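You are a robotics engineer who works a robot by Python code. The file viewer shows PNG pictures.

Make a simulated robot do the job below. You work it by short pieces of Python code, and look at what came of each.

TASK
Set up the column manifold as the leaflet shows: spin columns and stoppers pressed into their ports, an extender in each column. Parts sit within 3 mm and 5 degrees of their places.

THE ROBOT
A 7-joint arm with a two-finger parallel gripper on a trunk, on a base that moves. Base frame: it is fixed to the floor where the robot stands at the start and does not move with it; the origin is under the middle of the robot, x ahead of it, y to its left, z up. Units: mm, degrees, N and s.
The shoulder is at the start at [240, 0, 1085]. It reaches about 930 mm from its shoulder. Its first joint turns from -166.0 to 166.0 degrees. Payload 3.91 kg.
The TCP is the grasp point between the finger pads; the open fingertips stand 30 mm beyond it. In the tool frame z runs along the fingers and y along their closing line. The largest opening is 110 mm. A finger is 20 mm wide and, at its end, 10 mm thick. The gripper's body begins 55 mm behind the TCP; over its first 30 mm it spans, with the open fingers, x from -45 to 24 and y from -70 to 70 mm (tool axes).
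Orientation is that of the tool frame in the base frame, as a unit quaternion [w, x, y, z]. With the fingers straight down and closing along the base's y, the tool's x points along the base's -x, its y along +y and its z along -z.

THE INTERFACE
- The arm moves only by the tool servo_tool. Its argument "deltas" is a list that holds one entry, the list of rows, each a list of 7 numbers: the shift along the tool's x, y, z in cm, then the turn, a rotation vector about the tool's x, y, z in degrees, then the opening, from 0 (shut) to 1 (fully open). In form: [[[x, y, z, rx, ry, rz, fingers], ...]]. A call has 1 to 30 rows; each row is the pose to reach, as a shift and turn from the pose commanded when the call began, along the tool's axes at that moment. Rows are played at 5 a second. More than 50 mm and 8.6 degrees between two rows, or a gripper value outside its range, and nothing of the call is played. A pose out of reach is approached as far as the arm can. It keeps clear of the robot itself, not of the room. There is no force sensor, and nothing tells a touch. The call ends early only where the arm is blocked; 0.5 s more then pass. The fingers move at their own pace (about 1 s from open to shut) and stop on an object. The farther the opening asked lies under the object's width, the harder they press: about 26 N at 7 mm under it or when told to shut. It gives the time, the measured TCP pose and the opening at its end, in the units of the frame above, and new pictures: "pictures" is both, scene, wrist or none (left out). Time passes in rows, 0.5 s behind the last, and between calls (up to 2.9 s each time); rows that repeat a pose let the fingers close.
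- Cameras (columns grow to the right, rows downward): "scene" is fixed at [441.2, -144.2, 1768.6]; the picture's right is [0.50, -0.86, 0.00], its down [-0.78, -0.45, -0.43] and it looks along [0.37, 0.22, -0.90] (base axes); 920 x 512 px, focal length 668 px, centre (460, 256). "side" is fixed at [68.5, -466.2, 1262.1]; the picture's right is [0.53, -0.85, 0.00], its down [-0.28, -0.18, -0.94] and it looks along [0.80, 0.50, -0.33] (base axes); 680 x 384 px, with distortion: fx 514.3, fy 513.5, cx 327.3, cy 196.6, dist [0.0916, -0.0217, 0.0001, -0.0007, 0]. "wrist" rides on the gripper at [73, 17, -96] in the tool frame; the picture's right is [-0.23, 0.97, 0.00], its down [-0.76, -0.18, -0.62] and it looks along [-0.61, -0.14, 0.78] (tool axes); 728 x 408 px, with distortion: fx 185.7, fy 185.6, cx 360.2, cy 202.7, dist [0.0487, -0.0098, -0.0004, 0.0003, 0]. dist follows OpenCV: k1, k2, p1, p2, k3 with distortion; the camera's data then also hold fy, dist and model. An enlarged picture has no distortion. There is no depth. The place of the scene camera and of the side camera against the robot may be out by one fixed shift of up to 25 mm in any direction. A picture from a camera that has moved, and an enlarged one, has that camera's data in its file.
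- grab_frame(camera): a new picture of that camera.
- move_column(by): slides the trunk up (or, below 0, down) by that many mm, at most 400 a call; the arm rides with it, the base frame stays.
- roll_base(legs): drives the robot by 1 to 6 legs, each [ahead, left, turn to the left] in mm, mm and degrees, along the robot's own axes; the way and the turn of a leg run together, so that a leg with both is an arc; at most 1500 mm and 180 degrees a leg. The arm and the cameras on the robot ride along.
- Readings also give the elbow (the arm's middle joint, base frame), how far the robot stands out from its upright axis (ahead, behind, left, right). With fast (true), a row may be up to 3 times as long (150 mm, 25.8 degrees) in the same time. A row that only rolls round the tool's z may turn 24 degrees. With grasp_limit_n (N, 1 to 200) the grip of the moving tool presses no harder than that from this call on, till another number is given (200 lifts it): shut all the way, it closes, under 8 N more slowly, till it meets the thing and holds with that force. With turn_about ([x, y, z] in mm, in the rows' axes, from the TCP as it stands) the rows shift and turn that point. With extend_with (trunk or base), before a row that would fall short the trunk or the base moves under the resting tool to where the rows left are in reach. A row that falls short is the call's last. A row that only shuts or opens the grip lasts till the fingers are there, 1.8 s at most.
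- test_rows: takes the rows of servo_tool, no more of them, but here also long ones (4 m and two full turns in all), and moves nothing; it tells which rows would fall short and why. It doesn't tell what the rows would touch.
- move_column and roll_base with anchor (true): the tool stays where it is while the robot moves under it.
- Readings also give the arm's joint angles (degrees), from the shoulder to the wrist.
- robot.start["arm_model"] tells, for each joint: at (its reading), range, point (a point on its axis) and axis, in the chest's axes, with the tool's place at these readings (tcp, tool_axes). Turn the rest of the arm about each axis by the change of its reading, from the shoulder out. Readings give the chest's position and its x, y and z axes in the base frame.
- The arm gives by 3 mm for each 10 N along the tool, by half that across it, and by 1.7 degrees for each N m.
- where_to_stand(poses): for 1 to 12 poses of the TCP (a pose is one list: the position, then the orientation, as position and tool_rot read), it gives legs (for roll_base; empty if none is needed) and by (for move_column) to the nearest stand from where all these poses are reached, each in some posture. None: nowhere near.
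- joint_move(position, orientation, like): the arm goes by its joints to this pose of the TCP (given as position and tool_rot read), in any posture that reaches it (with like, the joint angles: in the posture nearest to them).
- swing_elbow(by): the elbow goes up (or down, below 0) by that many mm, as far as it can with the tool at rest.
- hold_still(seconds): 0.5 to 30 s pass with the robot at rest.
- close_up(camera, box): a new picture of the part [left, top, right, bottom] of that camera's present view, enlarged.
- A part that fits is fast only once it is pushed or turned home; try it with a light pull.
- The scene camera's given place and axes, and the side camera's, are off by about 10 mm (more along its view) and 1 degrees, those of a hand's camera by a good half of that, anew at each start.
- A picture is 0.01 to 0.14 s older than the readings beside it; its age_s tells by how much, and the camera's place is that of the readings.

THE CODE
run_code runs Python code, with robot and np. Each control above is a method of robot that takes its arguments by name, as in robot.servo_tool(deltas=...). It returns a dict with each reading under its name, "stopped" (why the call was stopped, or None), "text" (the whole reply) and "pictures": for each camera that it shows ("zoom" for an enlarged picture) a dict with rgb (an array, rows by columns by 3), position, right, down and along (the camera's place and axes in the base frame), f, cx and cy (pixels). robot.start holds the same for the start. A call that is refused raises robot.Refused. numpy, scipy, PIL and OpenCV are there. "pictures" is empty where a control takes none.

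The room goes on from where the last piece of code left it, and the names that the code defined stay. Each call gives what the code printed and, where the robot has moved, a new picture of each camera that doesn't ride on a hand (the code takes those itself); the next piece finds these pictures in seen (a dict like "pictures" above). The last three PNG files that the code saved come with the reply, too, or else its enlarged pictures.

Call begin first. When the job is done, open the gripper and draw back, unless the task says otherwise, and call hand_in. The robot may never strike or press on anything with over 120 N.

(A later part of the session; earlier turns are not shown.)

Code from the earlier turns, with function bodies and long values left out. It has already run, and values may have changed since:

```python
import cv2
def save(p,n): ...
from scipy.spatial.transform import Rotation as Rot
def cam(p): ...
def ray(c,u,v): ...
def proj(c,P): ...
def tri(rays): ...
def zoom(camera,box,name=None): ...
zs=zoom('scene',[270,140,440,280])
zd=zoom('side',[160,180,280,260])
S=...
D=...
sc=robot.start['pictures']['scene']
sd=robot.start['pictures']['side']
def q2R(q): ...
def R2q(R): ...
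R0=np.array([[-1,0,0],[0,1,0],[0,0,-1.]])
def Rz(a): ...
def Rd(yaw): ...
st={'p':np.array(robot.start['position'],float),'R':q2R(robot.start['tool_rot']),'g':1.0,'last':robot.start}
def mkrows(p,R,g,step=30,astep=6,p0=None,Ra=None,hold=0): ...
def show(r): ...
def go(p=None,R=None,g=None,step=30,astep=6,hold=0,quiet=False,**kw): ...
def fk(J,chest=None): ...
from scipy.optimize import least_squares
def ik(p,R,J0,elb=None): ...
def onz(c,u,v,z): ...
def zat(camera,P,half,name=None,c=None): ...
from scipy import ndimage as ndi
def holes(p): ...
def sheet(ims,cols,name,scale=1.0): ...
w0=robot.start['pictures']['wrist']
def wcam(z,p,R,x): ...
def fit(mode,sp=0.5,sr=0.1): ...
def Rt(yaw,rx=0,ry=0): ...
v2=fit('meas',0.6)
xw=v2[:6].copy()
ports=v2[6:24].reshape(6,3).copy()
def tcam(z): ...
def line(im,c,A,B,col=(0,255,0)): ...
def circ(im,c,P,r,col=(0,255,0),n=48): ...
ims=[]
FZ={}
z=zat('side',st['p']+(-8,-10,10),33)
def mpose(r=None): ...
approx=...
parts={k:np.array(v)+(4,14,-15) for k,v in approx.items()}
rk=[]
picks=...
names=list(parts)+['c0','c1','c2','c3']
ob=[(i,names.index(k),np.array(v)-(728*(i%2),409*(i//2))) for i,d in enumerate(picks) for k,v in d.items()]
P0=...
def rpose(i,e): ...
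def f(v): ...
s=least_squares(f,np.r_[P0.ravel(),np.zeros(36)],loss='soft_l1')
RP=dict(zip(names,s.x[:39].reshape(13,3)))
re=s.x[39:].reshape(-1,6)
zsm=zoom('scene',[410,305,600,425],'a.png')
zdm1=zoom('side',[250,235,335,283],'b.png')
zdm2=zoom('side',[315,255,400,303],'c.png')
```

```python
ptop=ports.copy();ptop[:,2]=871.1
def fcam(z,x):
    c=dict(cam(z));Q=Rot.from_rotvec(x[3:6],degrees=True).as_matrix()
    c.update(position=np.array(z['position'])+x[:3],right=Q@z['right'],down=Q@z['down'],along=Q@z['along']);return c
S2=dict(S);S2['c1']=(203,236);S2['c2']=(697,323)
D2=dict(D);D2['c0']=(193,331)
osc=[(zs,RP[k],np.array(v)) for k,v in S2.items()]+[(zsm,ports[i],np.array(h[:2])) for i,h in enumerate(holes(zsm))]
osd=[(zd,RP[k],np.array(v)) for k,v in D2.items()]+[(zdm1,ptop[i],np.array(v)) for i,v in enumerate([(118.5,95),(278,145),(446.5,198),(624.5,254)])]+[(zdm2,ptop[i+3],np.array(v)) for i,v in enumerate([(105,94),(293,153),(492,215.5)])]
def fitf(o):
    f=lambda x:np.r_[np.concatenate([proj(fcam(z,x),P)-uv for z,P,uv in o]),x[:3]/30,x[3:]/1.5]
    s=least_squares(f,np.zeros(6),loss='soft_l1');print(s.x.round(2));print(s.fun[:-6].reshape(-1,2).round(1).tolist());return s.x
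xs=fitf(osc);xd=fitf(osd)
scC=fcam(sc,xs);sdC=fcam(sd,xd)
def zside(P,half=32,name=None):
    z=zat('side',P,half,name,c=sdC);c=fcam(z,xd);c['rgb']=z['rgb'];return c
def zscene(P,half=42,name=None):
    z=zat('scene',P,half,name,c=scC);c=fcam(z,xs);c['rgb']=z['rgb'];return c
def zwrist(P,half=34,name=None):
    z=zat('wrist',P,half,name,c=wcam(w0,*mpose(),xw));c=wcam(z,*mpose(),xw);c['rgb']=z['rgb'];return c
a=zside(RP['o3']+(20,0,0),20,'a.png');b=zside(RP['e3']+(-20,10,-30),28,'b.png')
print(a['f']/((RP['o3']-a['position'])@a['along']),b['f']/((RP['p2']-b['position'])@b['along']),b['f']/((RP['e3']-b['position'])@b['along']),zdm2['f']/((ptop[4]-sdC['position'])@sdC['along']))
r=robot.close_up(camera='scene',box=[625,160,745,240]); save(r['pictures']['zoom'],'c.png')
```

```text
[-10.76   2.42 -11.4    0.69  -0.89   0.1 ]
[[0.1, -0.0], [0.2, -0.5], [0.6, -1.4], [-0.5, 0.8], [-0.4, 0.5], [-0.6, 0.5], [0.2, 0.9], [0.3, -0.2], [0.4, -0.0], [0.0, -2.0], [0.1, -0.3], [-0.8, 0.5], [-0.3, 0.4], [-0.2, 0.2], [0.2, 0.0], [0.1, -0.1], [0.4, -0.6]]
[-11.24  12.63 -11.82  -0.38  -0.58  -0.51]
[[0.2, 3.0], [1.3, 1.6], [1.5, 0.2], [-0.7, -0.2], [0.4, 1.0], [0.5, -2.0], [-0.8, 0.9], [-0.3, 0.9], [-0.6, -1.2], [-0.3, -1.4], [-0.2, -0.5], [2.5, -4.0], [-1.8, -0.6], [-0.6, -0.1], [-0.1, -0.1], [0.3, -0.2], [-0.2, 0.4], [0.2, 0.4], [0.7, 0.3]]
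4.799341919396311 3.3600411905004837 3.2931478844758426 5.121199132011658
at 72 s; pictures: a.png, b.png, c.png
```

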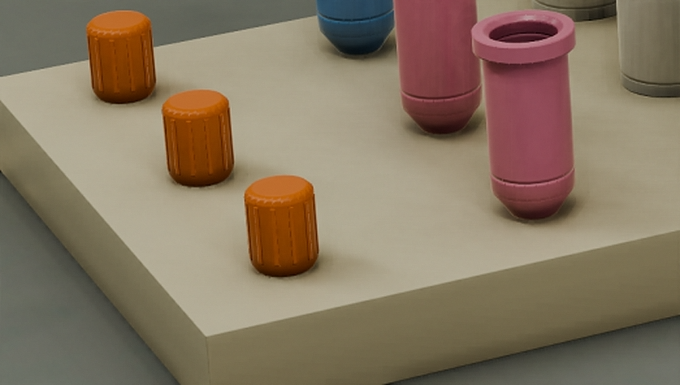

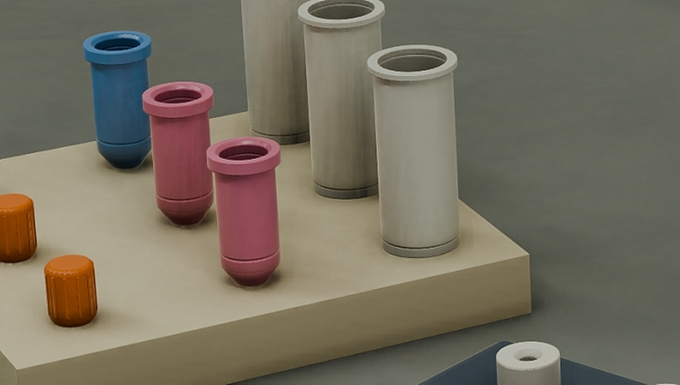

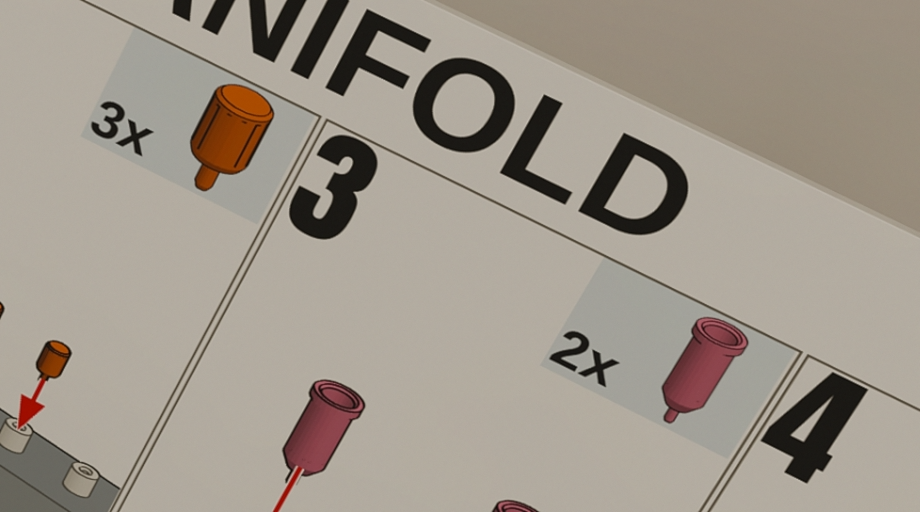

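```python
PROF={'o':[(0,5.8),(-0.5,6.6),(-1.4,7.1),(-14,7.1),(-15.5,6.4),(-17,4.5)],
      'c':[(0,10.8),(-0.4,11),(-3.3,11),(-3.4,9),(-36,9),(-42,4.5)],
      'e':[(0,14),(-2,14),(-2.1,12),(-61,12)]}
def cmask(rgb,k):
    im=cv2.GaussianBlur(rgb,(0,0),0.8);h=cv2.cvtColor(im,cv2.COLOR_RGB2HSV).astype(int);H,S_,V=h[...,0],h[...,1],h[...,2]
    if k=='o': return (H>=3)&(H<=20)&(S_>165)&(V>50)
    if k=='p': return ((H>=160)|(H<=3))&(S_>70)&(V>45)
    if k=='b': return (H>=95)&(H<=112)&(S_>140)&(V>50)
def dens(prof,dz=0.25):
    z=np.array([p[0] for p in prof]);r=np.array([p[1] for p in prof])
    zz=np.unique(np.r_[np.arange(z.min(),z.max(),dz),z]);return zz,np.interp(zz,z[::-1],r[::-1])
def rays(c,uv):
    d=((uv[:,0:1]-c['cx'])/c['f'])*c['right']+((uv[:,1:2]-c['cy'])/c['f'])*c['down']+c['along']
    return d/np.linalg.norm(d,axis=1,keepdims=True)
def silres(c,uv,P,prof,tilt=(0,0)):
    Q=Rot.from_rotvec([tilt[0],tilt[1],0],degrees=True).as_matrix()
    o=Q.T@(c['position']-P);d=rays(c,uv)@Q;z,r=dens(prof)
    t=(z[None]-o[2])/d[:,2:3];x=o[0]+t*d[:,0:1];y=o[1]+t*d[:,1:2]
    return (np.hypot(x,y)-r[None]).min(1)
def draw(c,P,prof,tilt=(0,0),im=None,col=(0,255,0),gain=1.3):
    im=np.clip(c['rgb']*gain,0,255).astype(np.uint8) if im is None else im
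    Q=Rot.from_rotvec([tilt[0],tilt[1],0],degrees=True).as_matrix();a=np.linspace(0,2*np.pi,48)
    def ring(z,r):
        X=(np.c_[r*np.cos(a),r*np.sin(a),np.full(48,z)])@Q.T+P-c['position']
        return np.c_[c['cx']+c['f']*(X@c['right'])/(X@c['along']),c['cy']+c['f']*(X@c['down'])/(X@c['along'])]
    m=np.zeros(im.shape[:2],np.uint8)
    for p,q in zip(prof[:-1],prof[1:]):
        h=cv2.convexHull(np.round(np.r_[ring(*p),ring(*q)]*16).astype(np.int32));cv2.fillConvexPoly(m,h,1,cv2.LINE_8,4)
    cs,_=cv2.findContours(m,cv2.RETR_EXTERNAL,cv2.CHAIN_APPROX_NONE);cv2.drawContours(im,cs,-1,col,1)
    cv2.polylines(im,[np.round(ring(*prof[0])*16).astype(np.int32)],True,col,1,cv2.LINE_AA,4)
    return im
def fingermask(rgb):
    im=cv2.GaussianBlur(rgb,(0,0),1).astype(int)
    return (im.max(2)<85)&(im[...,2]>=im[...,1]+2)&(im[...,0]>=im[...,1]-1)&(im[...,0]<im[...,2]+14)
def contour(c,k,P,prof):
    m=ndi.binary_fill_holes(ndi.binary_closing(cmask(c['rgb'],k),iterations=2));lab,n=ndi.label(m)
    u=proj(c,P+(0,0,prof[-1][0]*0.3));best=None
    cen=np.array(ndi.center_of_mass(m,lab,range(1,n+1)));ar=ndi.sum(m,lab,range(1,n+1))
    d=np.hypot(cen[:,1]-u[0],cen[:,0]-u[1])+1e4*(ar<400);m=lab==d.argmin()+1
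    pts=np.argwhere(m^ndi.binary_erosion(m));pts=np.r_[pts,np.argwhere(ndi.binary_dilation(m)^m)]
    bad=ndi.binary_dilation(ndi.binary_opening(fingermask(c['rgb'])&~m,iterations=2),iterations=6)
    bad[:3]=bad[-3:]=True;bad[:,:3]=bad[:,-3:]=True
    pts=pts[~bad[pts[:,0],pts[:,1]]]
    return pts[::2,::-1].astype(float)
def silfit(views,P,prof,free=(0,1),tilt=(0,0)):
    x0=np.r_[P,tilt].astype(float);free=list(free)
    def full(v): x=x0.copy();x[free]=v;return x
    f=lambda v:np.concatenate([silres(c,uv,full(v)[:3],prof,full(v)[3:]) for c,uv in views])
    s=least_squares(f,x0[free],loss='soft_l1',f_scale=0.5,diff_step=None,x_scale=1.0)
    s=least_squares(f,s.x,loss='cauchy',f_scale=0.25)
    return full(s.x),np.median(np.abs(s.fun)),np.median(s.fun)
def settle(p,R=None,g=None,tol=0.8,n=3,**kw):
    p=np.array(p,float);r=go(p,R,g,hold=3,quiet=True,**kw)
    for i in range(n):
        e=p-np.array(r['position'])
        if np.abs(e).max()<tol or r['stopped']: break
        r=go(st['p']+e*0.8,hold=3,quiet=True)
    show(r);return r
go((760,270,960),Rd(0),0.31,astep=8,quiet=True)
P=RP['o3']
r=settle((P[0],P[1],885))
cw=zwrist(P);cd=zside(P+(0,0,10),24)
vw=(cw,contour(cw,'o',P,PROF['o']));vd=(cd,contour(cd,'o',P,PROF['o']))
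print(silfit([vw],P,PROF['o']),silfit([vw,vd],P,PROF['o'],(0,1,2)))
x=silfit([vw,vd],P,PROF['o'],(0,1,2))[0]
sheet([draw(cw,x[:3],PROF['o']),draw(cd,x[:3],PROF['o'])],2,'a.png')
```

```text
t 76.2 pos [733.9, 259.7, 884.3] cmd [733.  259.5 883.6] rot err [ 0.11 -0.23  0.23] open 34.2 stop None elbow [383.8, 335.4, 1089.0] J [-73.0, 93.4, 90.2, 90.5, -93.2, -89.6, -17.7] chest [139.1, 0.8, 1068.1]
(array([734.45638342, 259.78553994, 838.13040694,   0.        ,   0.        ]), np.float64(0.18428993811757355), np.float64(-0.0136271674189965)) (array([733.75622882, 259.93908042, 838.61194053,   0.        ,   0.        ]), np.float64(0.3246569299388318), np.float64(-0.00694200843716164))
at 76 s; pictures: scene, side, a.png
```

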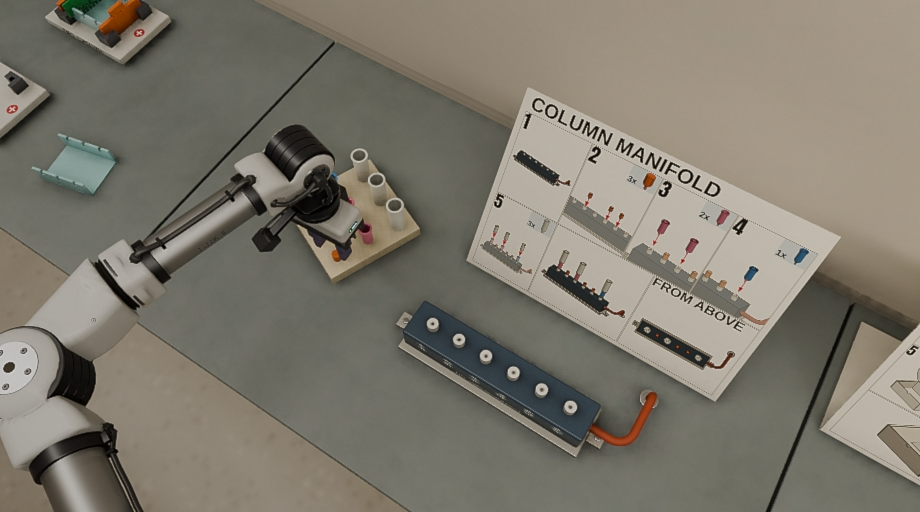

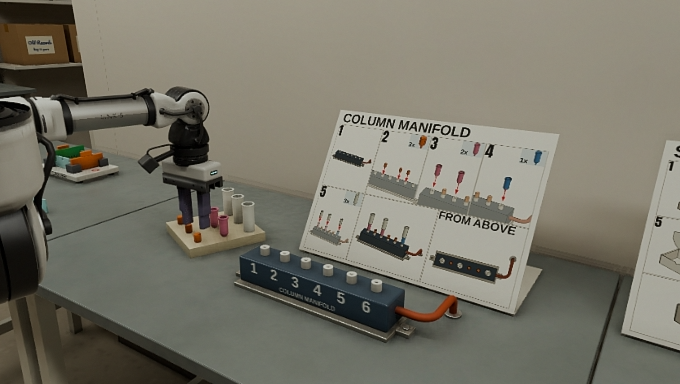

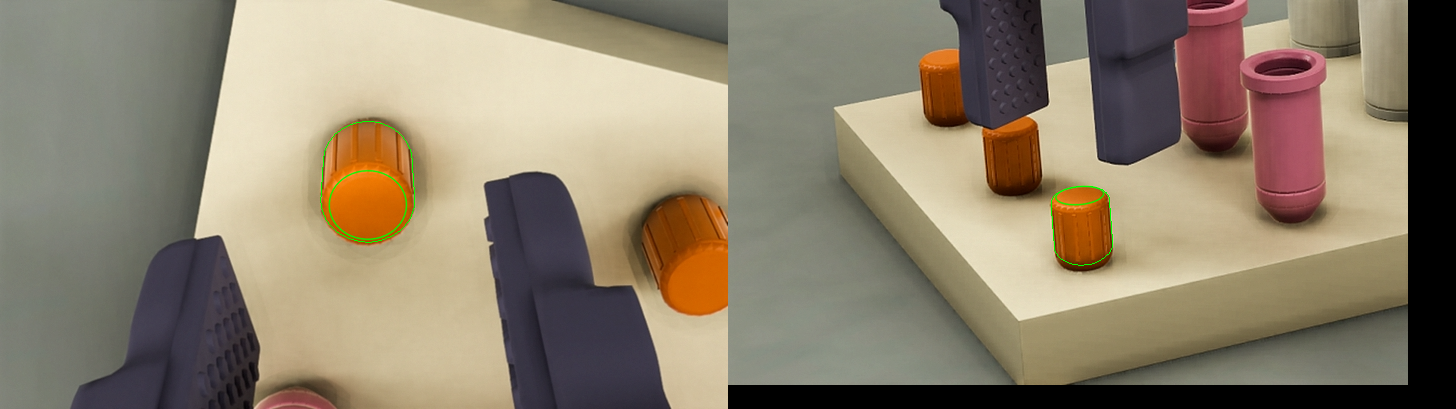

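```python
PROF['o']=[(0,5.8),(-0.5,6.6),(-1.4,7.1),(-15,7.1),(-16.6,6.6),(-18,5.0)]
def cmask(rgb,k):
    im=cv2.GaussianBlur(rgb,(0,0),0.8);h=cv2.cvtColor(im,cv2.COLOR_RGB2HSV).astype(int);H,S_,V=h[...,0],h[...,1],h[...,2]
    if k=='o': return (H>=2)&(H<=20)&(S_>170)&(V>25)
    if k=='p': return ((H>=160)|(H<=3))&(S_>70)&(V>30)
    if k=='b': return (H>=92)&(H<=112)&(S_>140)&(V>30)
def rel(d,**kw): return go(st['p']+np.array(d,float),**kw)
r=rel((0,0,-28.5),step=8,hold=3)
cw=zwrist(P);cd=zside(P+(0,0,10),24)
vw=(cw,contour(cw,'o',P,PROF['o']));vd=(cd,contour(cd,'o',P,PROF['o']))
print(silfit([vw],P,PROF['o']),silfit([vw,vd],P,PROF['o'],(0,1,2)))
x=silfit([vw,vd],P,PROF['o'],(0,1,2))[0]
sheet([draw(cw,x[:3],PROF['o']),draw(cd,x[:3],PROF['o'])],2,'a.png')
```

```text
t 77.7 pos [734.3, 259.2, 855.3] cmd [733.  259.5 855.1] rot err [ 0.11 -0.23  0.23] open 34.2 stop None elbow [377.9, 333.5, 1073.5] J [-73.0, 90.9, 91.9, 90.6, -90.7, -87.9, -17.8] chest [139.1, 0.8, 1068.1]
(array([735.35050331, 259.084264  , 838.13040694,   0.        ,   0.        ]), np.float64(0.1259424927251258), np.float64(0.02240434762342236)) (array([735.07955608, 259.15315754, 838.47192196,   0.        ,   0.        ]), np.float64(0.1785569219604759), np.float64(0.061790551070966426))
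at 78 s; pictures: scene, side, a.png
```

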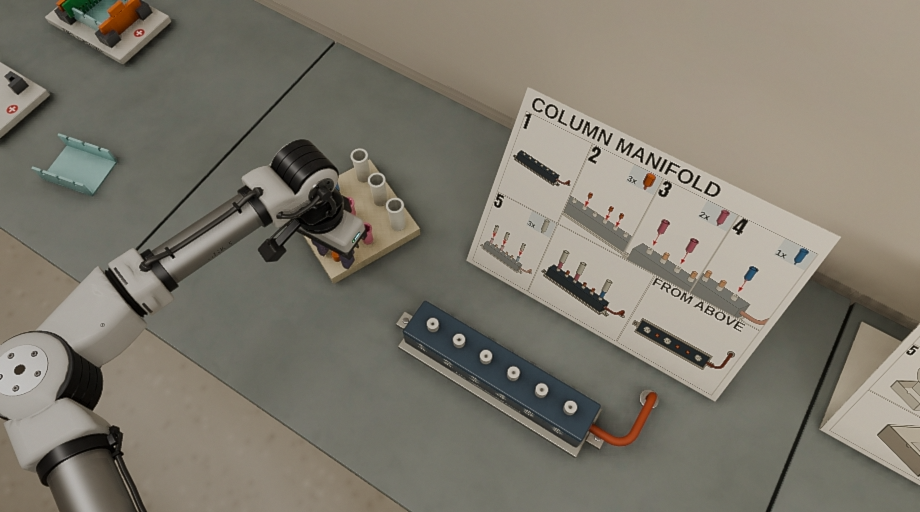

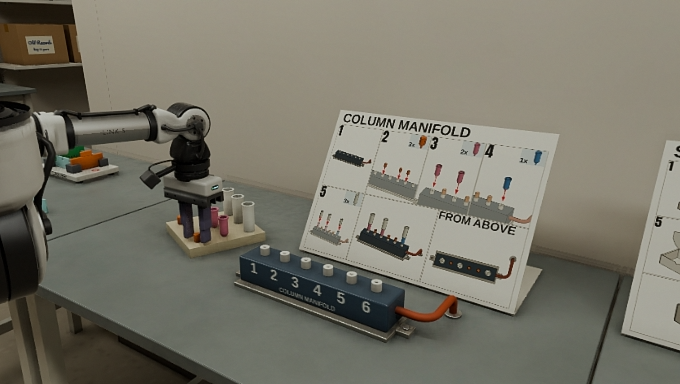

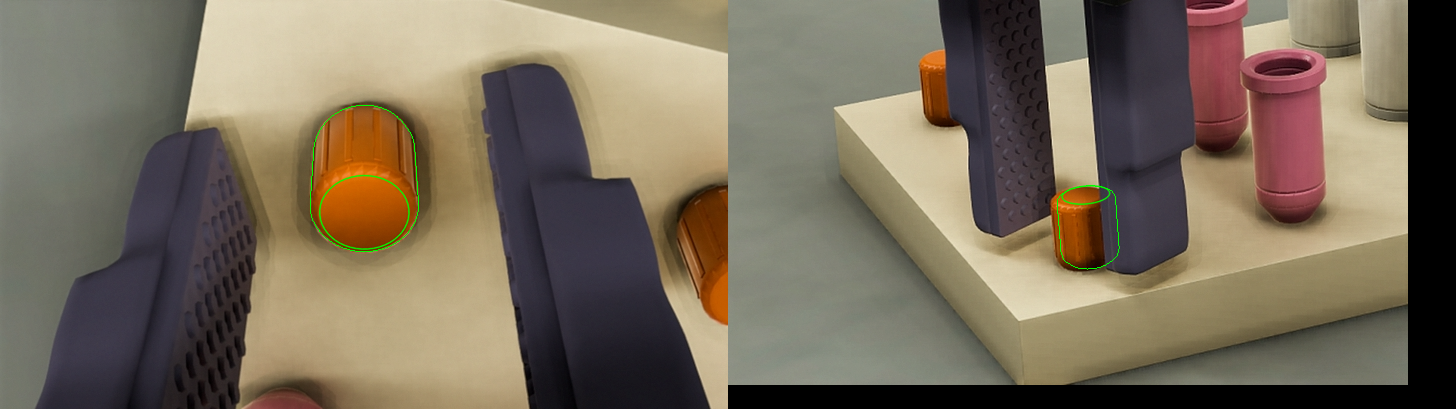

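```python
r=go(g=0.0,hold=4)
r=rel((0,0,20),step=5,hold=1)
r=rel((0,0,40),step=15,hold=3)
def twrist(P,half=34):
    z=zat('wrist',P,half,c=tcam(w0));c=wcam(z,np.zeros(3),R0,xw);c['rgb']=z['rgb'];return c   # frame: TCP at origin, yaw 0, z up
cw=twrist((0,0,25));vw=(cw,contour(cw,'o',np.array([1,0,-17.]),PROF['o']))
x,e,_=silfit([vw],np.array([1,0,-17.]),PROF['o']);print(x,e)
print(silfit([vw],np.array([1,0,-17.]),PROF['o'],(0,1,2)))
pm=np.array(r['position']);cd=zside(pm+(0,0,-25),20)
sheet([draw(cw,x[:3],PROF['o']),draw(cd,pm+x[:3],PROF['o'])],2,'a.png')
```

```text
t 79.5 pos [734.3, 259.2, 855.4] cmd [733.  259.5 855.1] rot err [ 0.11 -0.23  0.23] open 12.7 stop None elbow [381.0, 334.8, 1074.8] J [-73.0, 90.9, 91.9, 90.6, -90.7, -87.9, -17.8] chest [139.1, 0.8, 1068.1]
t 80.9 pos [733.6, 258.7, 875.0] cmd [733.  259.5 875.1] rot err [ 0.11 -0.23  0.23] open 12.7 stop None elbow [374.9, 333.7, 1085.0] J [-73.0, 91.7, 90.8, 90.6, -91.5, -89.0, -17.7] chest [140.2, 0.1, 1073.5]
t 82.2 pos [730.7, 258.7, 915.0] cmd [733.  259.5 915.1] rot err [ 0.11 -0.23  0.23] open 12.7 stop None elbow [380.6, 332.2, 1102.5] J [-73.1, 94.0, 87.3, 90.6, -93.9, -92.5, -17.8] chest [140.1, 0.1, 1073.5]
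[  0.86426005   0.97128261 -17.           0.           0.        ] 0.31190969742254815
(array([  1.75522678,   0.68875422, -18.45638165,   0.        ,   0.        ]), np.float64(0.31948964465174257), np.float64(-0.08705870317708708))
at 82 s; pictures: scene, side, a.png
```

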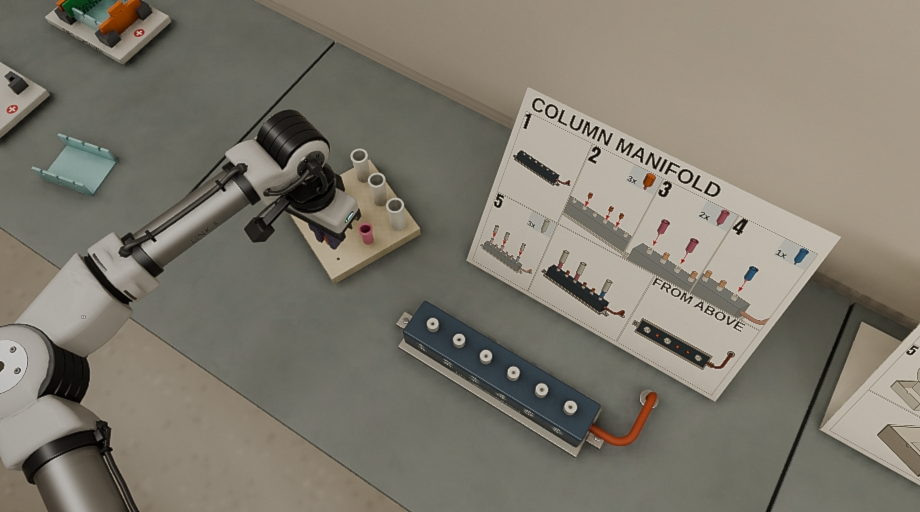

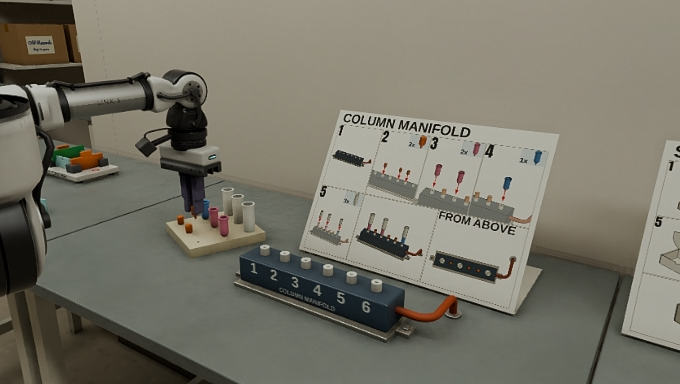

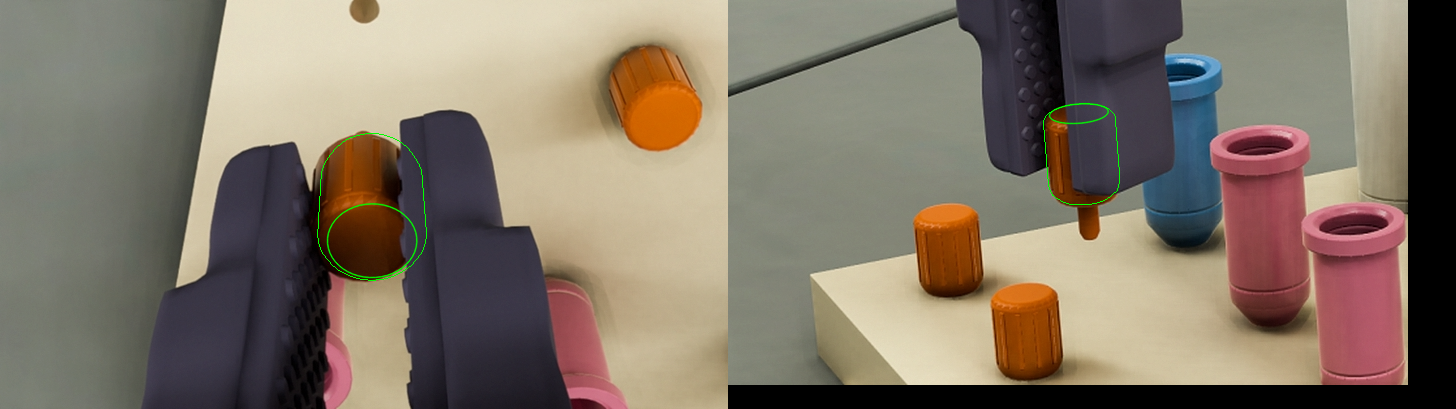

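```python
PROF['o']=[(0,5.8),(-0.5,6.6),(-1.4,7.1),(-15,7.1),(-16.6,6.6),(-18,5.0),(-18.1,2.05),(-26,2.05),(-27,1.2)]
def locate(k,verbose=True):
    # tool position from the visible port holes (orientation as commanded)
    pm,R=mpose();o=[];zz=[]
    for dy in (-50,0,50):
        z=zat('wrist',ports[k]+(0,dy,0),40,c=wcam(w0,pm,R,xw));zz.append(z)
        for h in holes(z):
            P=onz(wcam(z,pm,R,xw),h[0],h[1],869.9);d=np.linalg.norm(ports-P,axis=1);j=d.argmin()
            rr=np.sqrt(h[2]/np.pi)*((ports[j]-wcam(z,pm,R,xw)['position'])@wcam(z,pm,R,xw)['along'])/z['f']
            if d[j]<6 and 1.3<rr<2.8 and 30<h[0]<698 and 30<h[1]<378: o.append((j,cam(z),np.array(h[:2])))
    def f(v):
        Q=Rot.from_rotvec(v[3:],degrees=True).as_matrix()@R
        return np.r_[np.concatenate([proj(wcam(z,pm+v[:3],Q,xw),ports[j])-uv for j,z,uv in o]+[[]]),v[:3]/1.5,v[3:]/0.15]
    s=least_squares(f,np.zeros(6),loss='soft_l1')
    if verbose: print('ports seen',[j+1 for j,_,_ in o],'corr',s.x.round(2),'res',np.abs(s.fun[:-6]).max().round(2) if o else None)
    return pm+s.x[:3],Rot.from_rotvec(s.x[3:],degrees=True).as_matrix()@R,zz
go(st['p']+(0,0,45),quiet=True)
go((ports[1][0]-1,ports[1][1],955),quiet=True)
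r=settle((ports[1][0]-1,ports[1][1],922),step=10)
pv,Rv,zz=locate(1);print(pv)
cw=wcam(zz[1],pv,Rv,xw);cw['rgb']=zz[1]['rgb'];cd=zside(ptop[1]+(0,0,12),20)
off=np.array([1,0,-17.])
i1=draw(cw,pv+off,PROF['o']);i2=draw(cd,pv+off,PROF['o'])
for im,c in((i1,cw),(i2,cd)): circ(im,c,ptop[1],8,(255,0,0));circ(im,c,ports[1],2.1,(255,0,0))
sheet([i1,i2],2,'a.png')
```

```text
t 89.5 pos [697.3, 19.4, 921.1] cmd [697.7  20.5 920.9] rot err [ 0.11 -0.23  0.23] open 12.7 stop None elbow [450.8, 289.6, 1122.1] J [-58.9, 96.8, 87.4, 112.3, -97.1, -89.8, -53.7] chest [139.4, 0.9, 1077.5]
ports seen [np.int64(3), np.int64(4), np.int64(1), np.int64(3), np.int64(1)] corr [-0.19  0.65 -0.52 -0.11  0.01  0.2 ] res 0.53
[697.11301057  20.04803156 920.58265046]
at 90 s; pictures: scene, side, a.png
```

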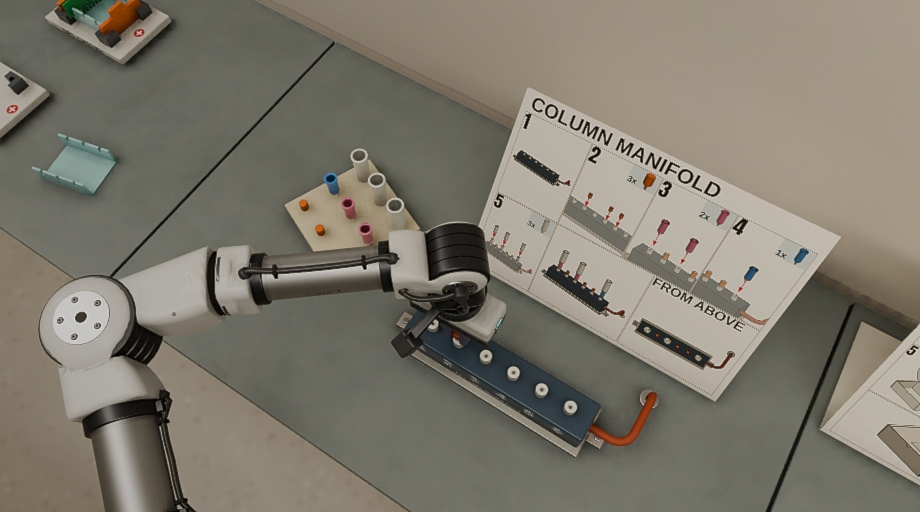

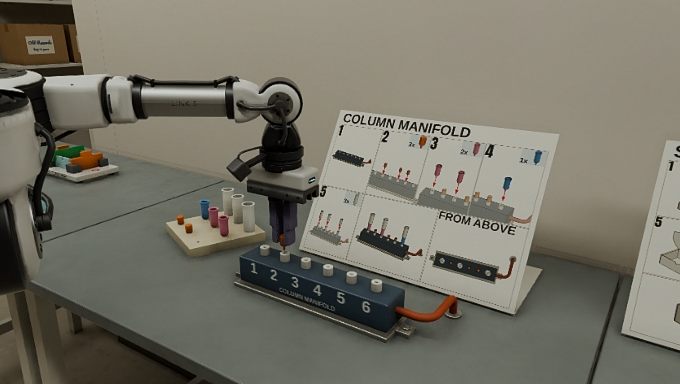

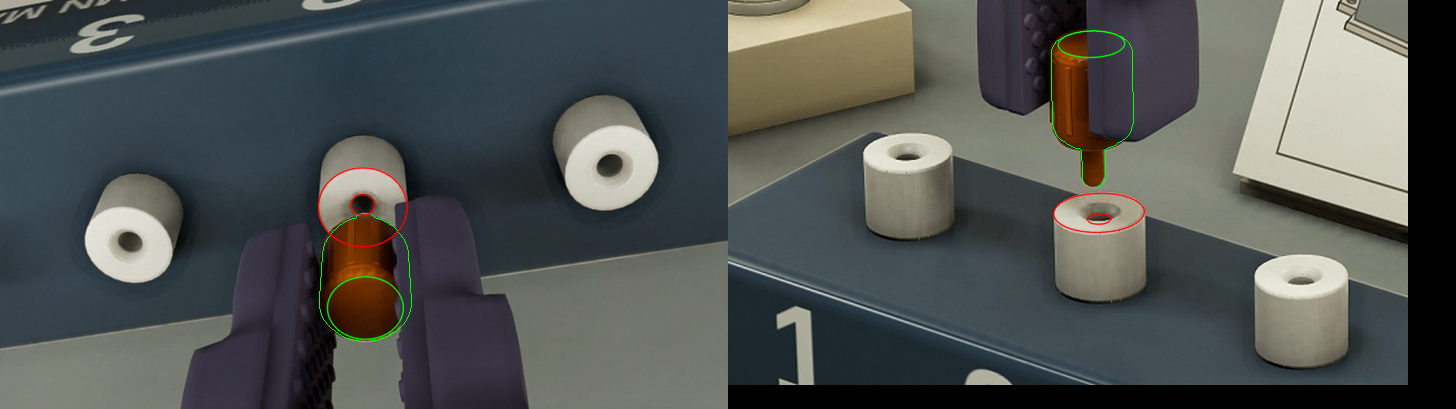

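```python
def view(k,off,prof,pv=None,Rv=None,zc=12,half=20,name='a.png',tilt=(0,0)):
    if pv is None: pv,Rv,_=locate(k)
    z=zat('wrist',pv+(0,0,-32),34,c=wcam(w0,pv,Rv,xw));cw=wcam(z,pv,Rv,xw);cw['rgb']=z['rgb'];cd=zside(ptop[k]+(0,0,zc),half)
    i1=draw(cw,pv+off,prof,tilt);i2=draw(cd,pv+off,prof,tilt)
    for im,c in((i1,cw),(i2,cd)): line(im,c,ptop[k],ptop[k]+(0,0,5),(255,0,0))
    sheet([i1,i2,np.clip(cw['rgb']*1.3,0,255).astype(np.uint8),np.clip(cd['rgb']*1.3,0,255).astype(np.uint8)],2,name)
    print('tool',pv.round(2),'part top minus port top',(pv+off-ptop[k]).round(2))
    return cw,cd
def align(k,off,z,tol=0.3,n=5):
    for i in range(n):
        pv,Rv,_=locate(k,False)
        e=np.array([ports[k][0]-off[0],ports[k][1]-off[1],z])-pv
        print('err',e.round(2))
        if np.abs(e[:2]).max()<tol and abs(e[2])<0.8: break
        rel(e,step=4,hold=3,quiet=True)
    else: pv,Rv,_=locate(k,False)
    return pv,Rv
pv,Rv=align(1,off,917);show(st['last'])
cw,cd=view(1,off,PROF['o'],pv,Rv)
```

```text
err [ 0.55 -0.63 -3.72]
err [-0.01  0.25 -0.55]
t 90.4 pos [698.7, 18.3, 916.9] cmd [698.3  19.9 917.2] rot err [ 0.11 -0.23  0.23] open 12.7 stop None elbow [454.1, 287.4, 1121.1] J [-58.8, 96.6, 87.7, 112.2, -96.7, -89.6, -53.8] chest [139.4, 0.9, 1077.5]
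tool [697.61  19.18 917.55] part top minus port top [ 0.01 -0.25 29.45]
at 90 s; pictures: scene, side, a.png
```

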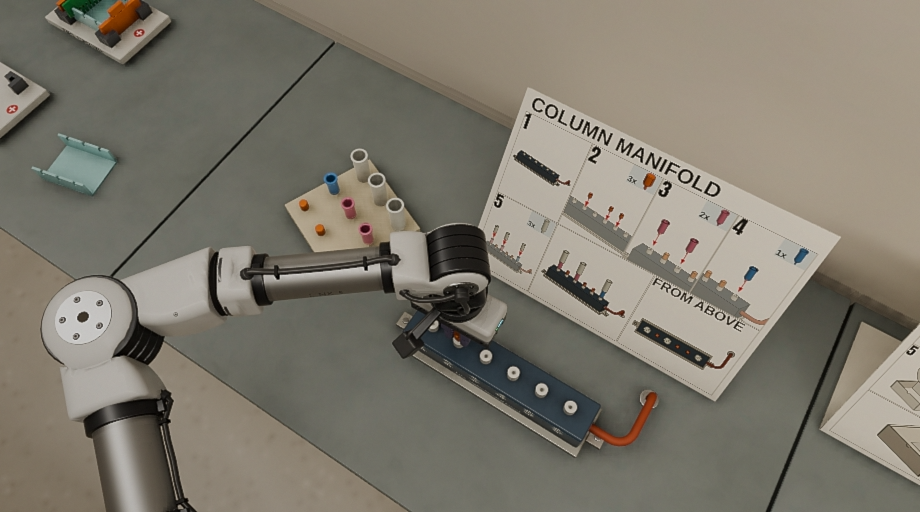

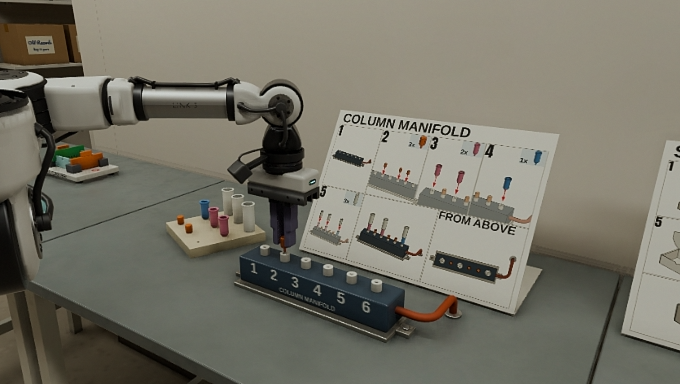

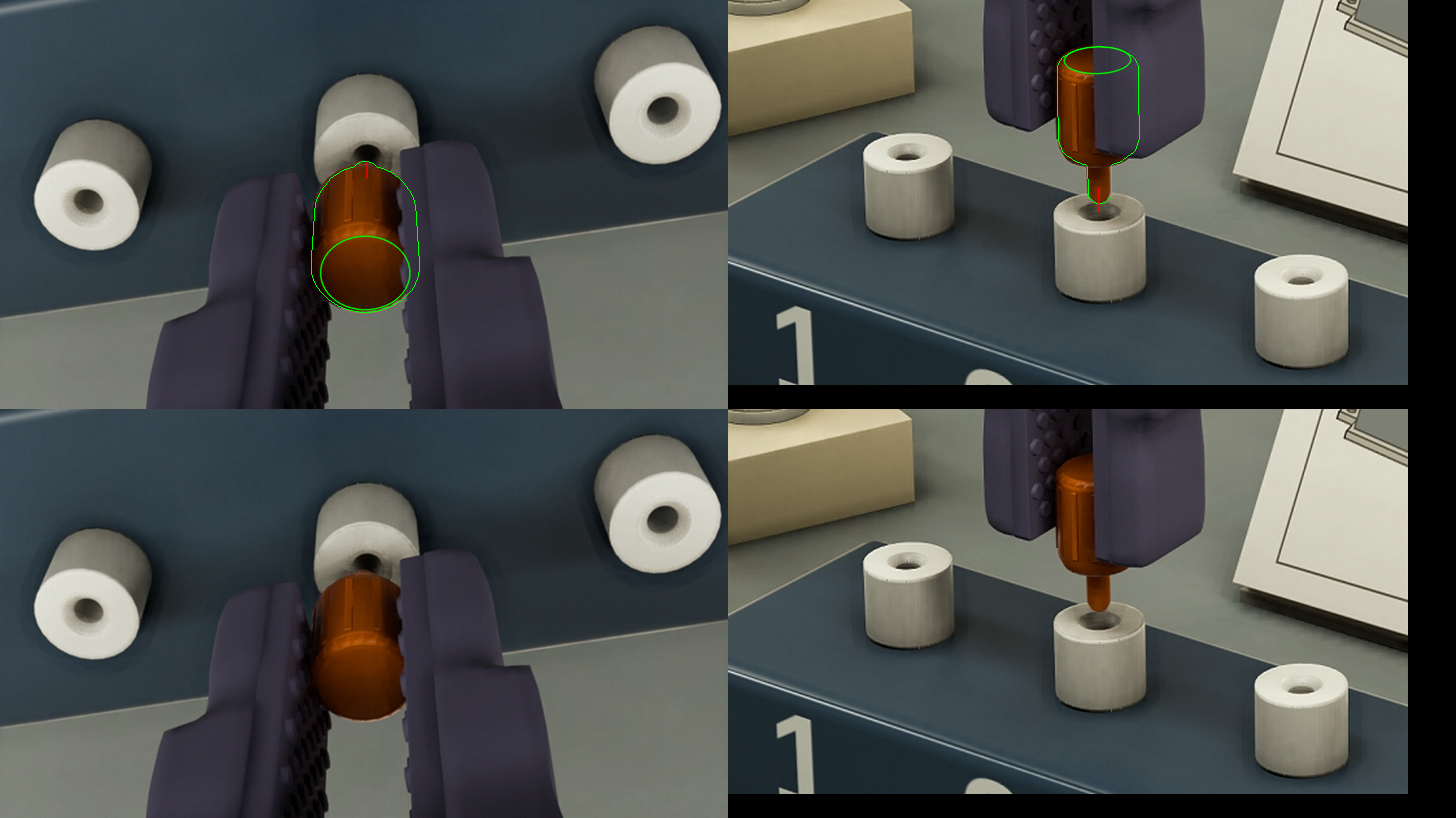

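```python
def steps(k,dzs,zc=12,half=14,name='a.png',cols=4):
    ims=[]
    for dz in dzs:
        r=rel((0,0,dz),step=1.5,hold=2,quiet=True);pv,Rv,_=locate(k,False)
        print('cmd z %.1f'%st['p'][2],'read',r['position'],'vision',pv.round(2),'lag %.2f'%(pv[2]-st['p'][2]),'open',r['opening'],'chest',r['chest position'][2])
        c=zside(ptop[k]+(0,0,zc),half);ims.append(np.clip(c['rgb'][:,170:510]*1.4,0,255).astype(np.uint8))
        if r['stopped']: break
    sheet(ims,cols,name)
steps(1,[-5,-3,-2,-2])
```

```text
cmd z 912.2 read [697.9, 19.4, 913.0] vision [697.57  19.85 912.28] lag 0.12 open 12.7 chest 1077.6
cmd z 909.2 read [699.0, 19.4, 908.4] vision [697.93  19.71 908.53] lag -0.63 open 12.7 chest 1077.5
cmd z 907.2 read [697.9, 19.1, 906.8] vision [697.75  19.46 907.03] lag -0.13 open 12.7 chest 1077.5
cmd z 905.2 read [698.8, 20.2, 907.2] vision [697.86  19.43 905.77] lag 0.61 open 12.7 chest 1077.5
at 95 s; pictures: scene, side, a.png
```

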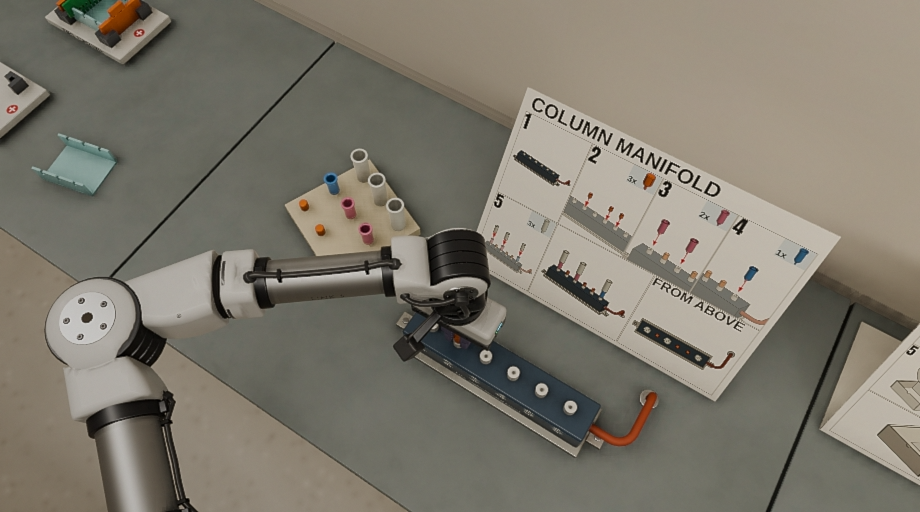

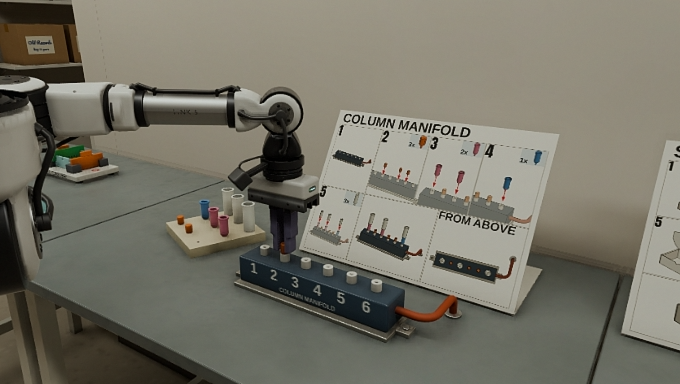

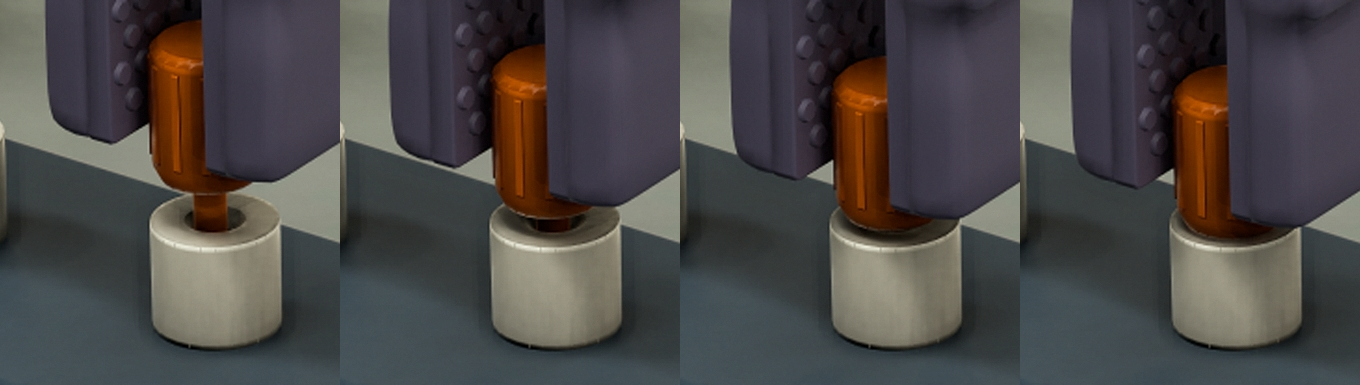

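```python
steps(1,[-1.5,-1.5,-1.5,-1.5])
```

```text
cmd z 903.7 read [699.0, 20.4, 907.3] vision [698.06  19.61 906.11] lag 2.45 open 12.7 chest 1077.6
cmd z 902.2 read [699.1, 20.4, 907.4] vision [698.27  19.56 905.72] lag 3.56 open 12.7 chest 1077.7
cmd z 900.7 read [699.0, 20.4, 907.4] vision [698.24  19.58 905.75] lag 5.09 open 12.7 chest 1076.7
cmd z 899.2 read [698.9, 20.4, 907.4] vision [698.25  19.6  905.8 ] lag 6.64 open 12.7 chest 1076.7
at 97 s; pictures: scene, side, a.png
```

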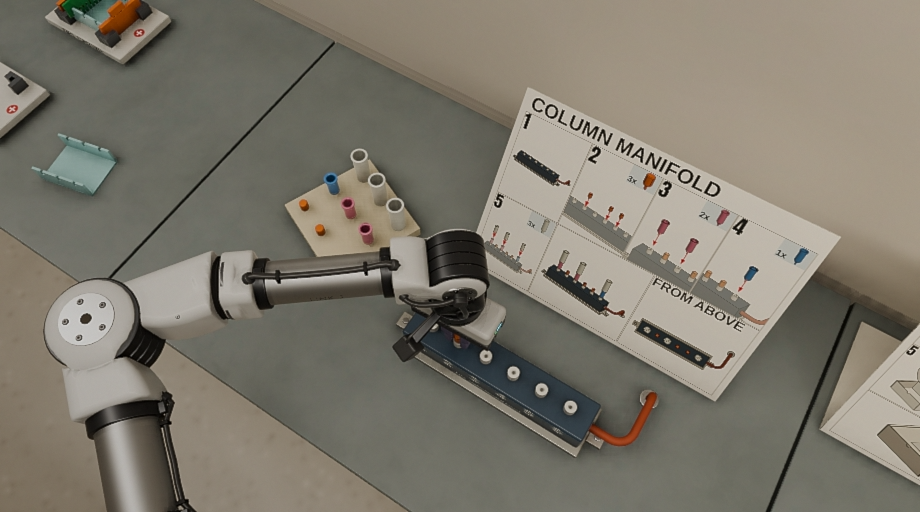

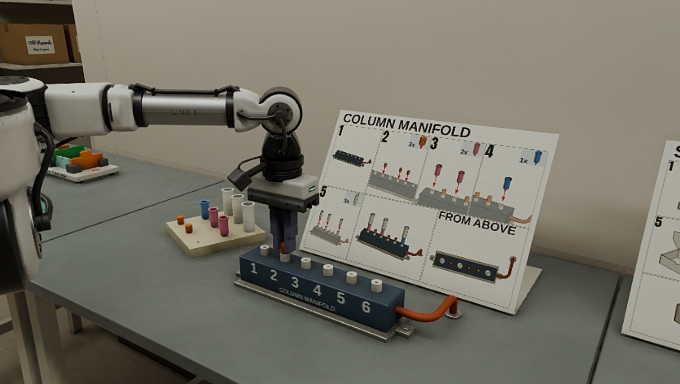

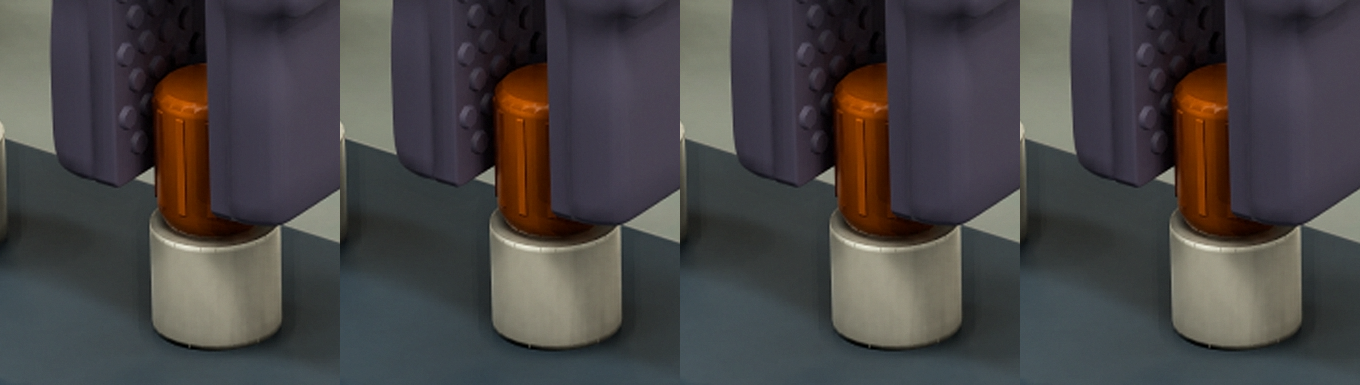

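```python
steps(1,[6.5,0.7,0.7,0.5])
```

```text
cmd z 905.7 read [699.1, 20.5, 907.4] vision [698.15  19.62 906.01] lag 0.35 open 12.7 chest 1077.9
cmd z 906.4 read [699.1, 20.5, 907.4] vision [698.18  19.56 905.87] lag -0.49 open 12.7 chest 1077.9
cmd z 907.1 read [699.1, 20.5, 907.4] vision [698.1   19.61 906.14] lag -0.92 open 12.7 chest 1077.9
cmd z 907.6 read [699.1, 20.5, 907.4] vision [698.22  19.61 905.81] lag -1.75 open 12.7 chest 1077.9
at 101 s; pictures: scene, side, a.png
```

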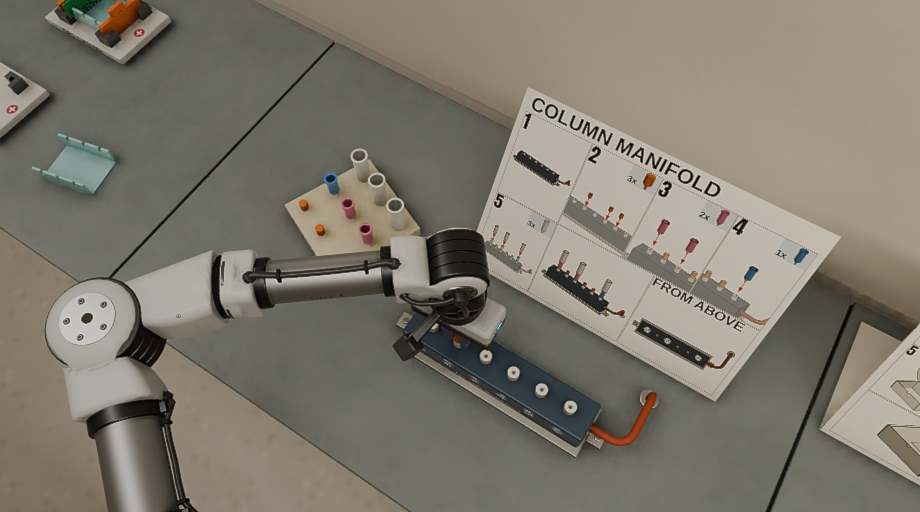

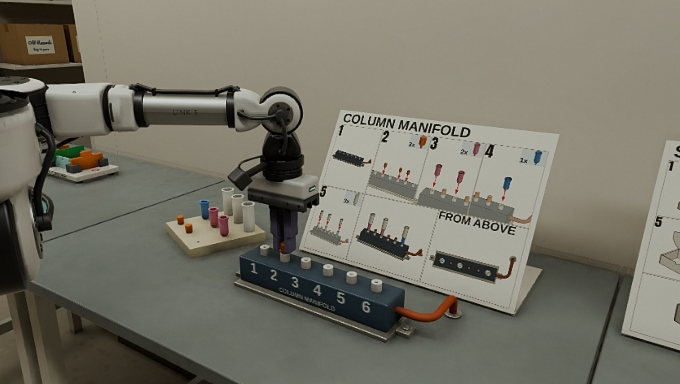

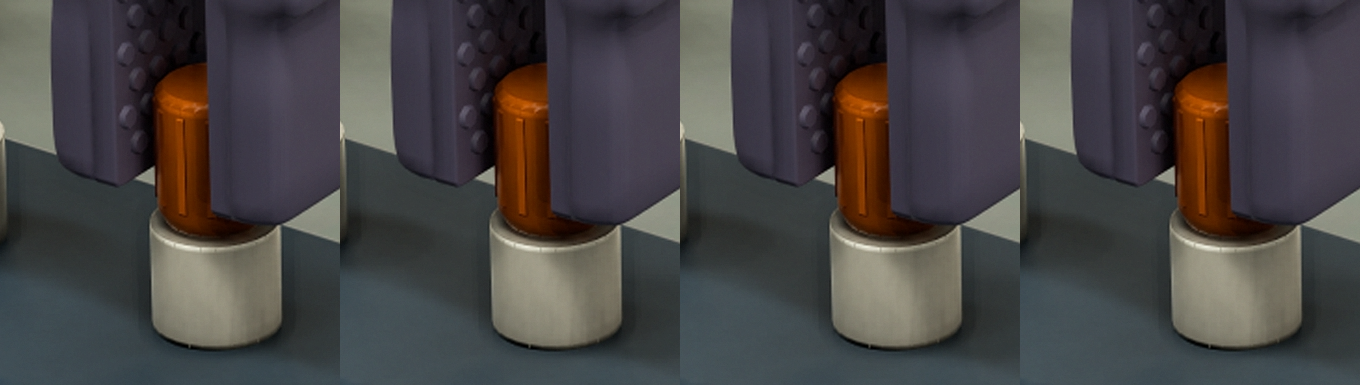

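```python
rel((0,0,-8.4),step=2,hold=2,quiet=True);rel((0,0,6.4),step=3,hold=2,quiet=True)
r=go(g=0.25,hold=3)
c0=zside(ptop[1]+(0,0,12),14)
r=go(g=0.0,hold=8,grasp_limit_n=2)
c1=zside(ptop[1]+(0,0,12),14)
r=rel((0,0,5),step=1.5,hold=2)
c2=zside(ptop[1]+(0,0,12),14)
sheet([np.clip(c['rgb'][:,170:510]*1.4,0,255).astype(np.uint8) for c in (c0,c1,c2)],3,'a.png')
```

```text
t 104.9 pos [697.0, 20.1, 905.8] cmd [698.3  19.9 905.6] rot err [ 0.   -0.34  0.  ] open 27.4 stop None elbow [455.4, 290.0, 1113.0] J [-59.0, 95.7, 88.9, 112.5, -95.5, -88.6, -53.6] chest [139.2, 0.3, 1078.6]
t 108.7 pos [696.9, 19.8, 906.0] cmd [698.3  19.9 905.6] rot err [ 0.   -0.34  0.  ] open 13.5 stop None elbow [455.4, 290.0, 1113.0] J [-59.0, 95.7, 88.9, 112.5, -95.5, -88.6, -53.6] chest [139.2, 0.3, 1078.6]
t 110.0 pos [698.8, 20.6, 909.5] cmd [698.3  19.9 910.6] rot err [ 0.   -0.34  0.  ] open 13.5 stop None elbow [457.4, 290.1, 1117.5] J [-59.1, 95.9, 88.4, 112.6, -95.8, -88.9, -53.6] chest [139.3, 0.2, 1078.6]
at 110 s; pictures: scene, side, a.png
```

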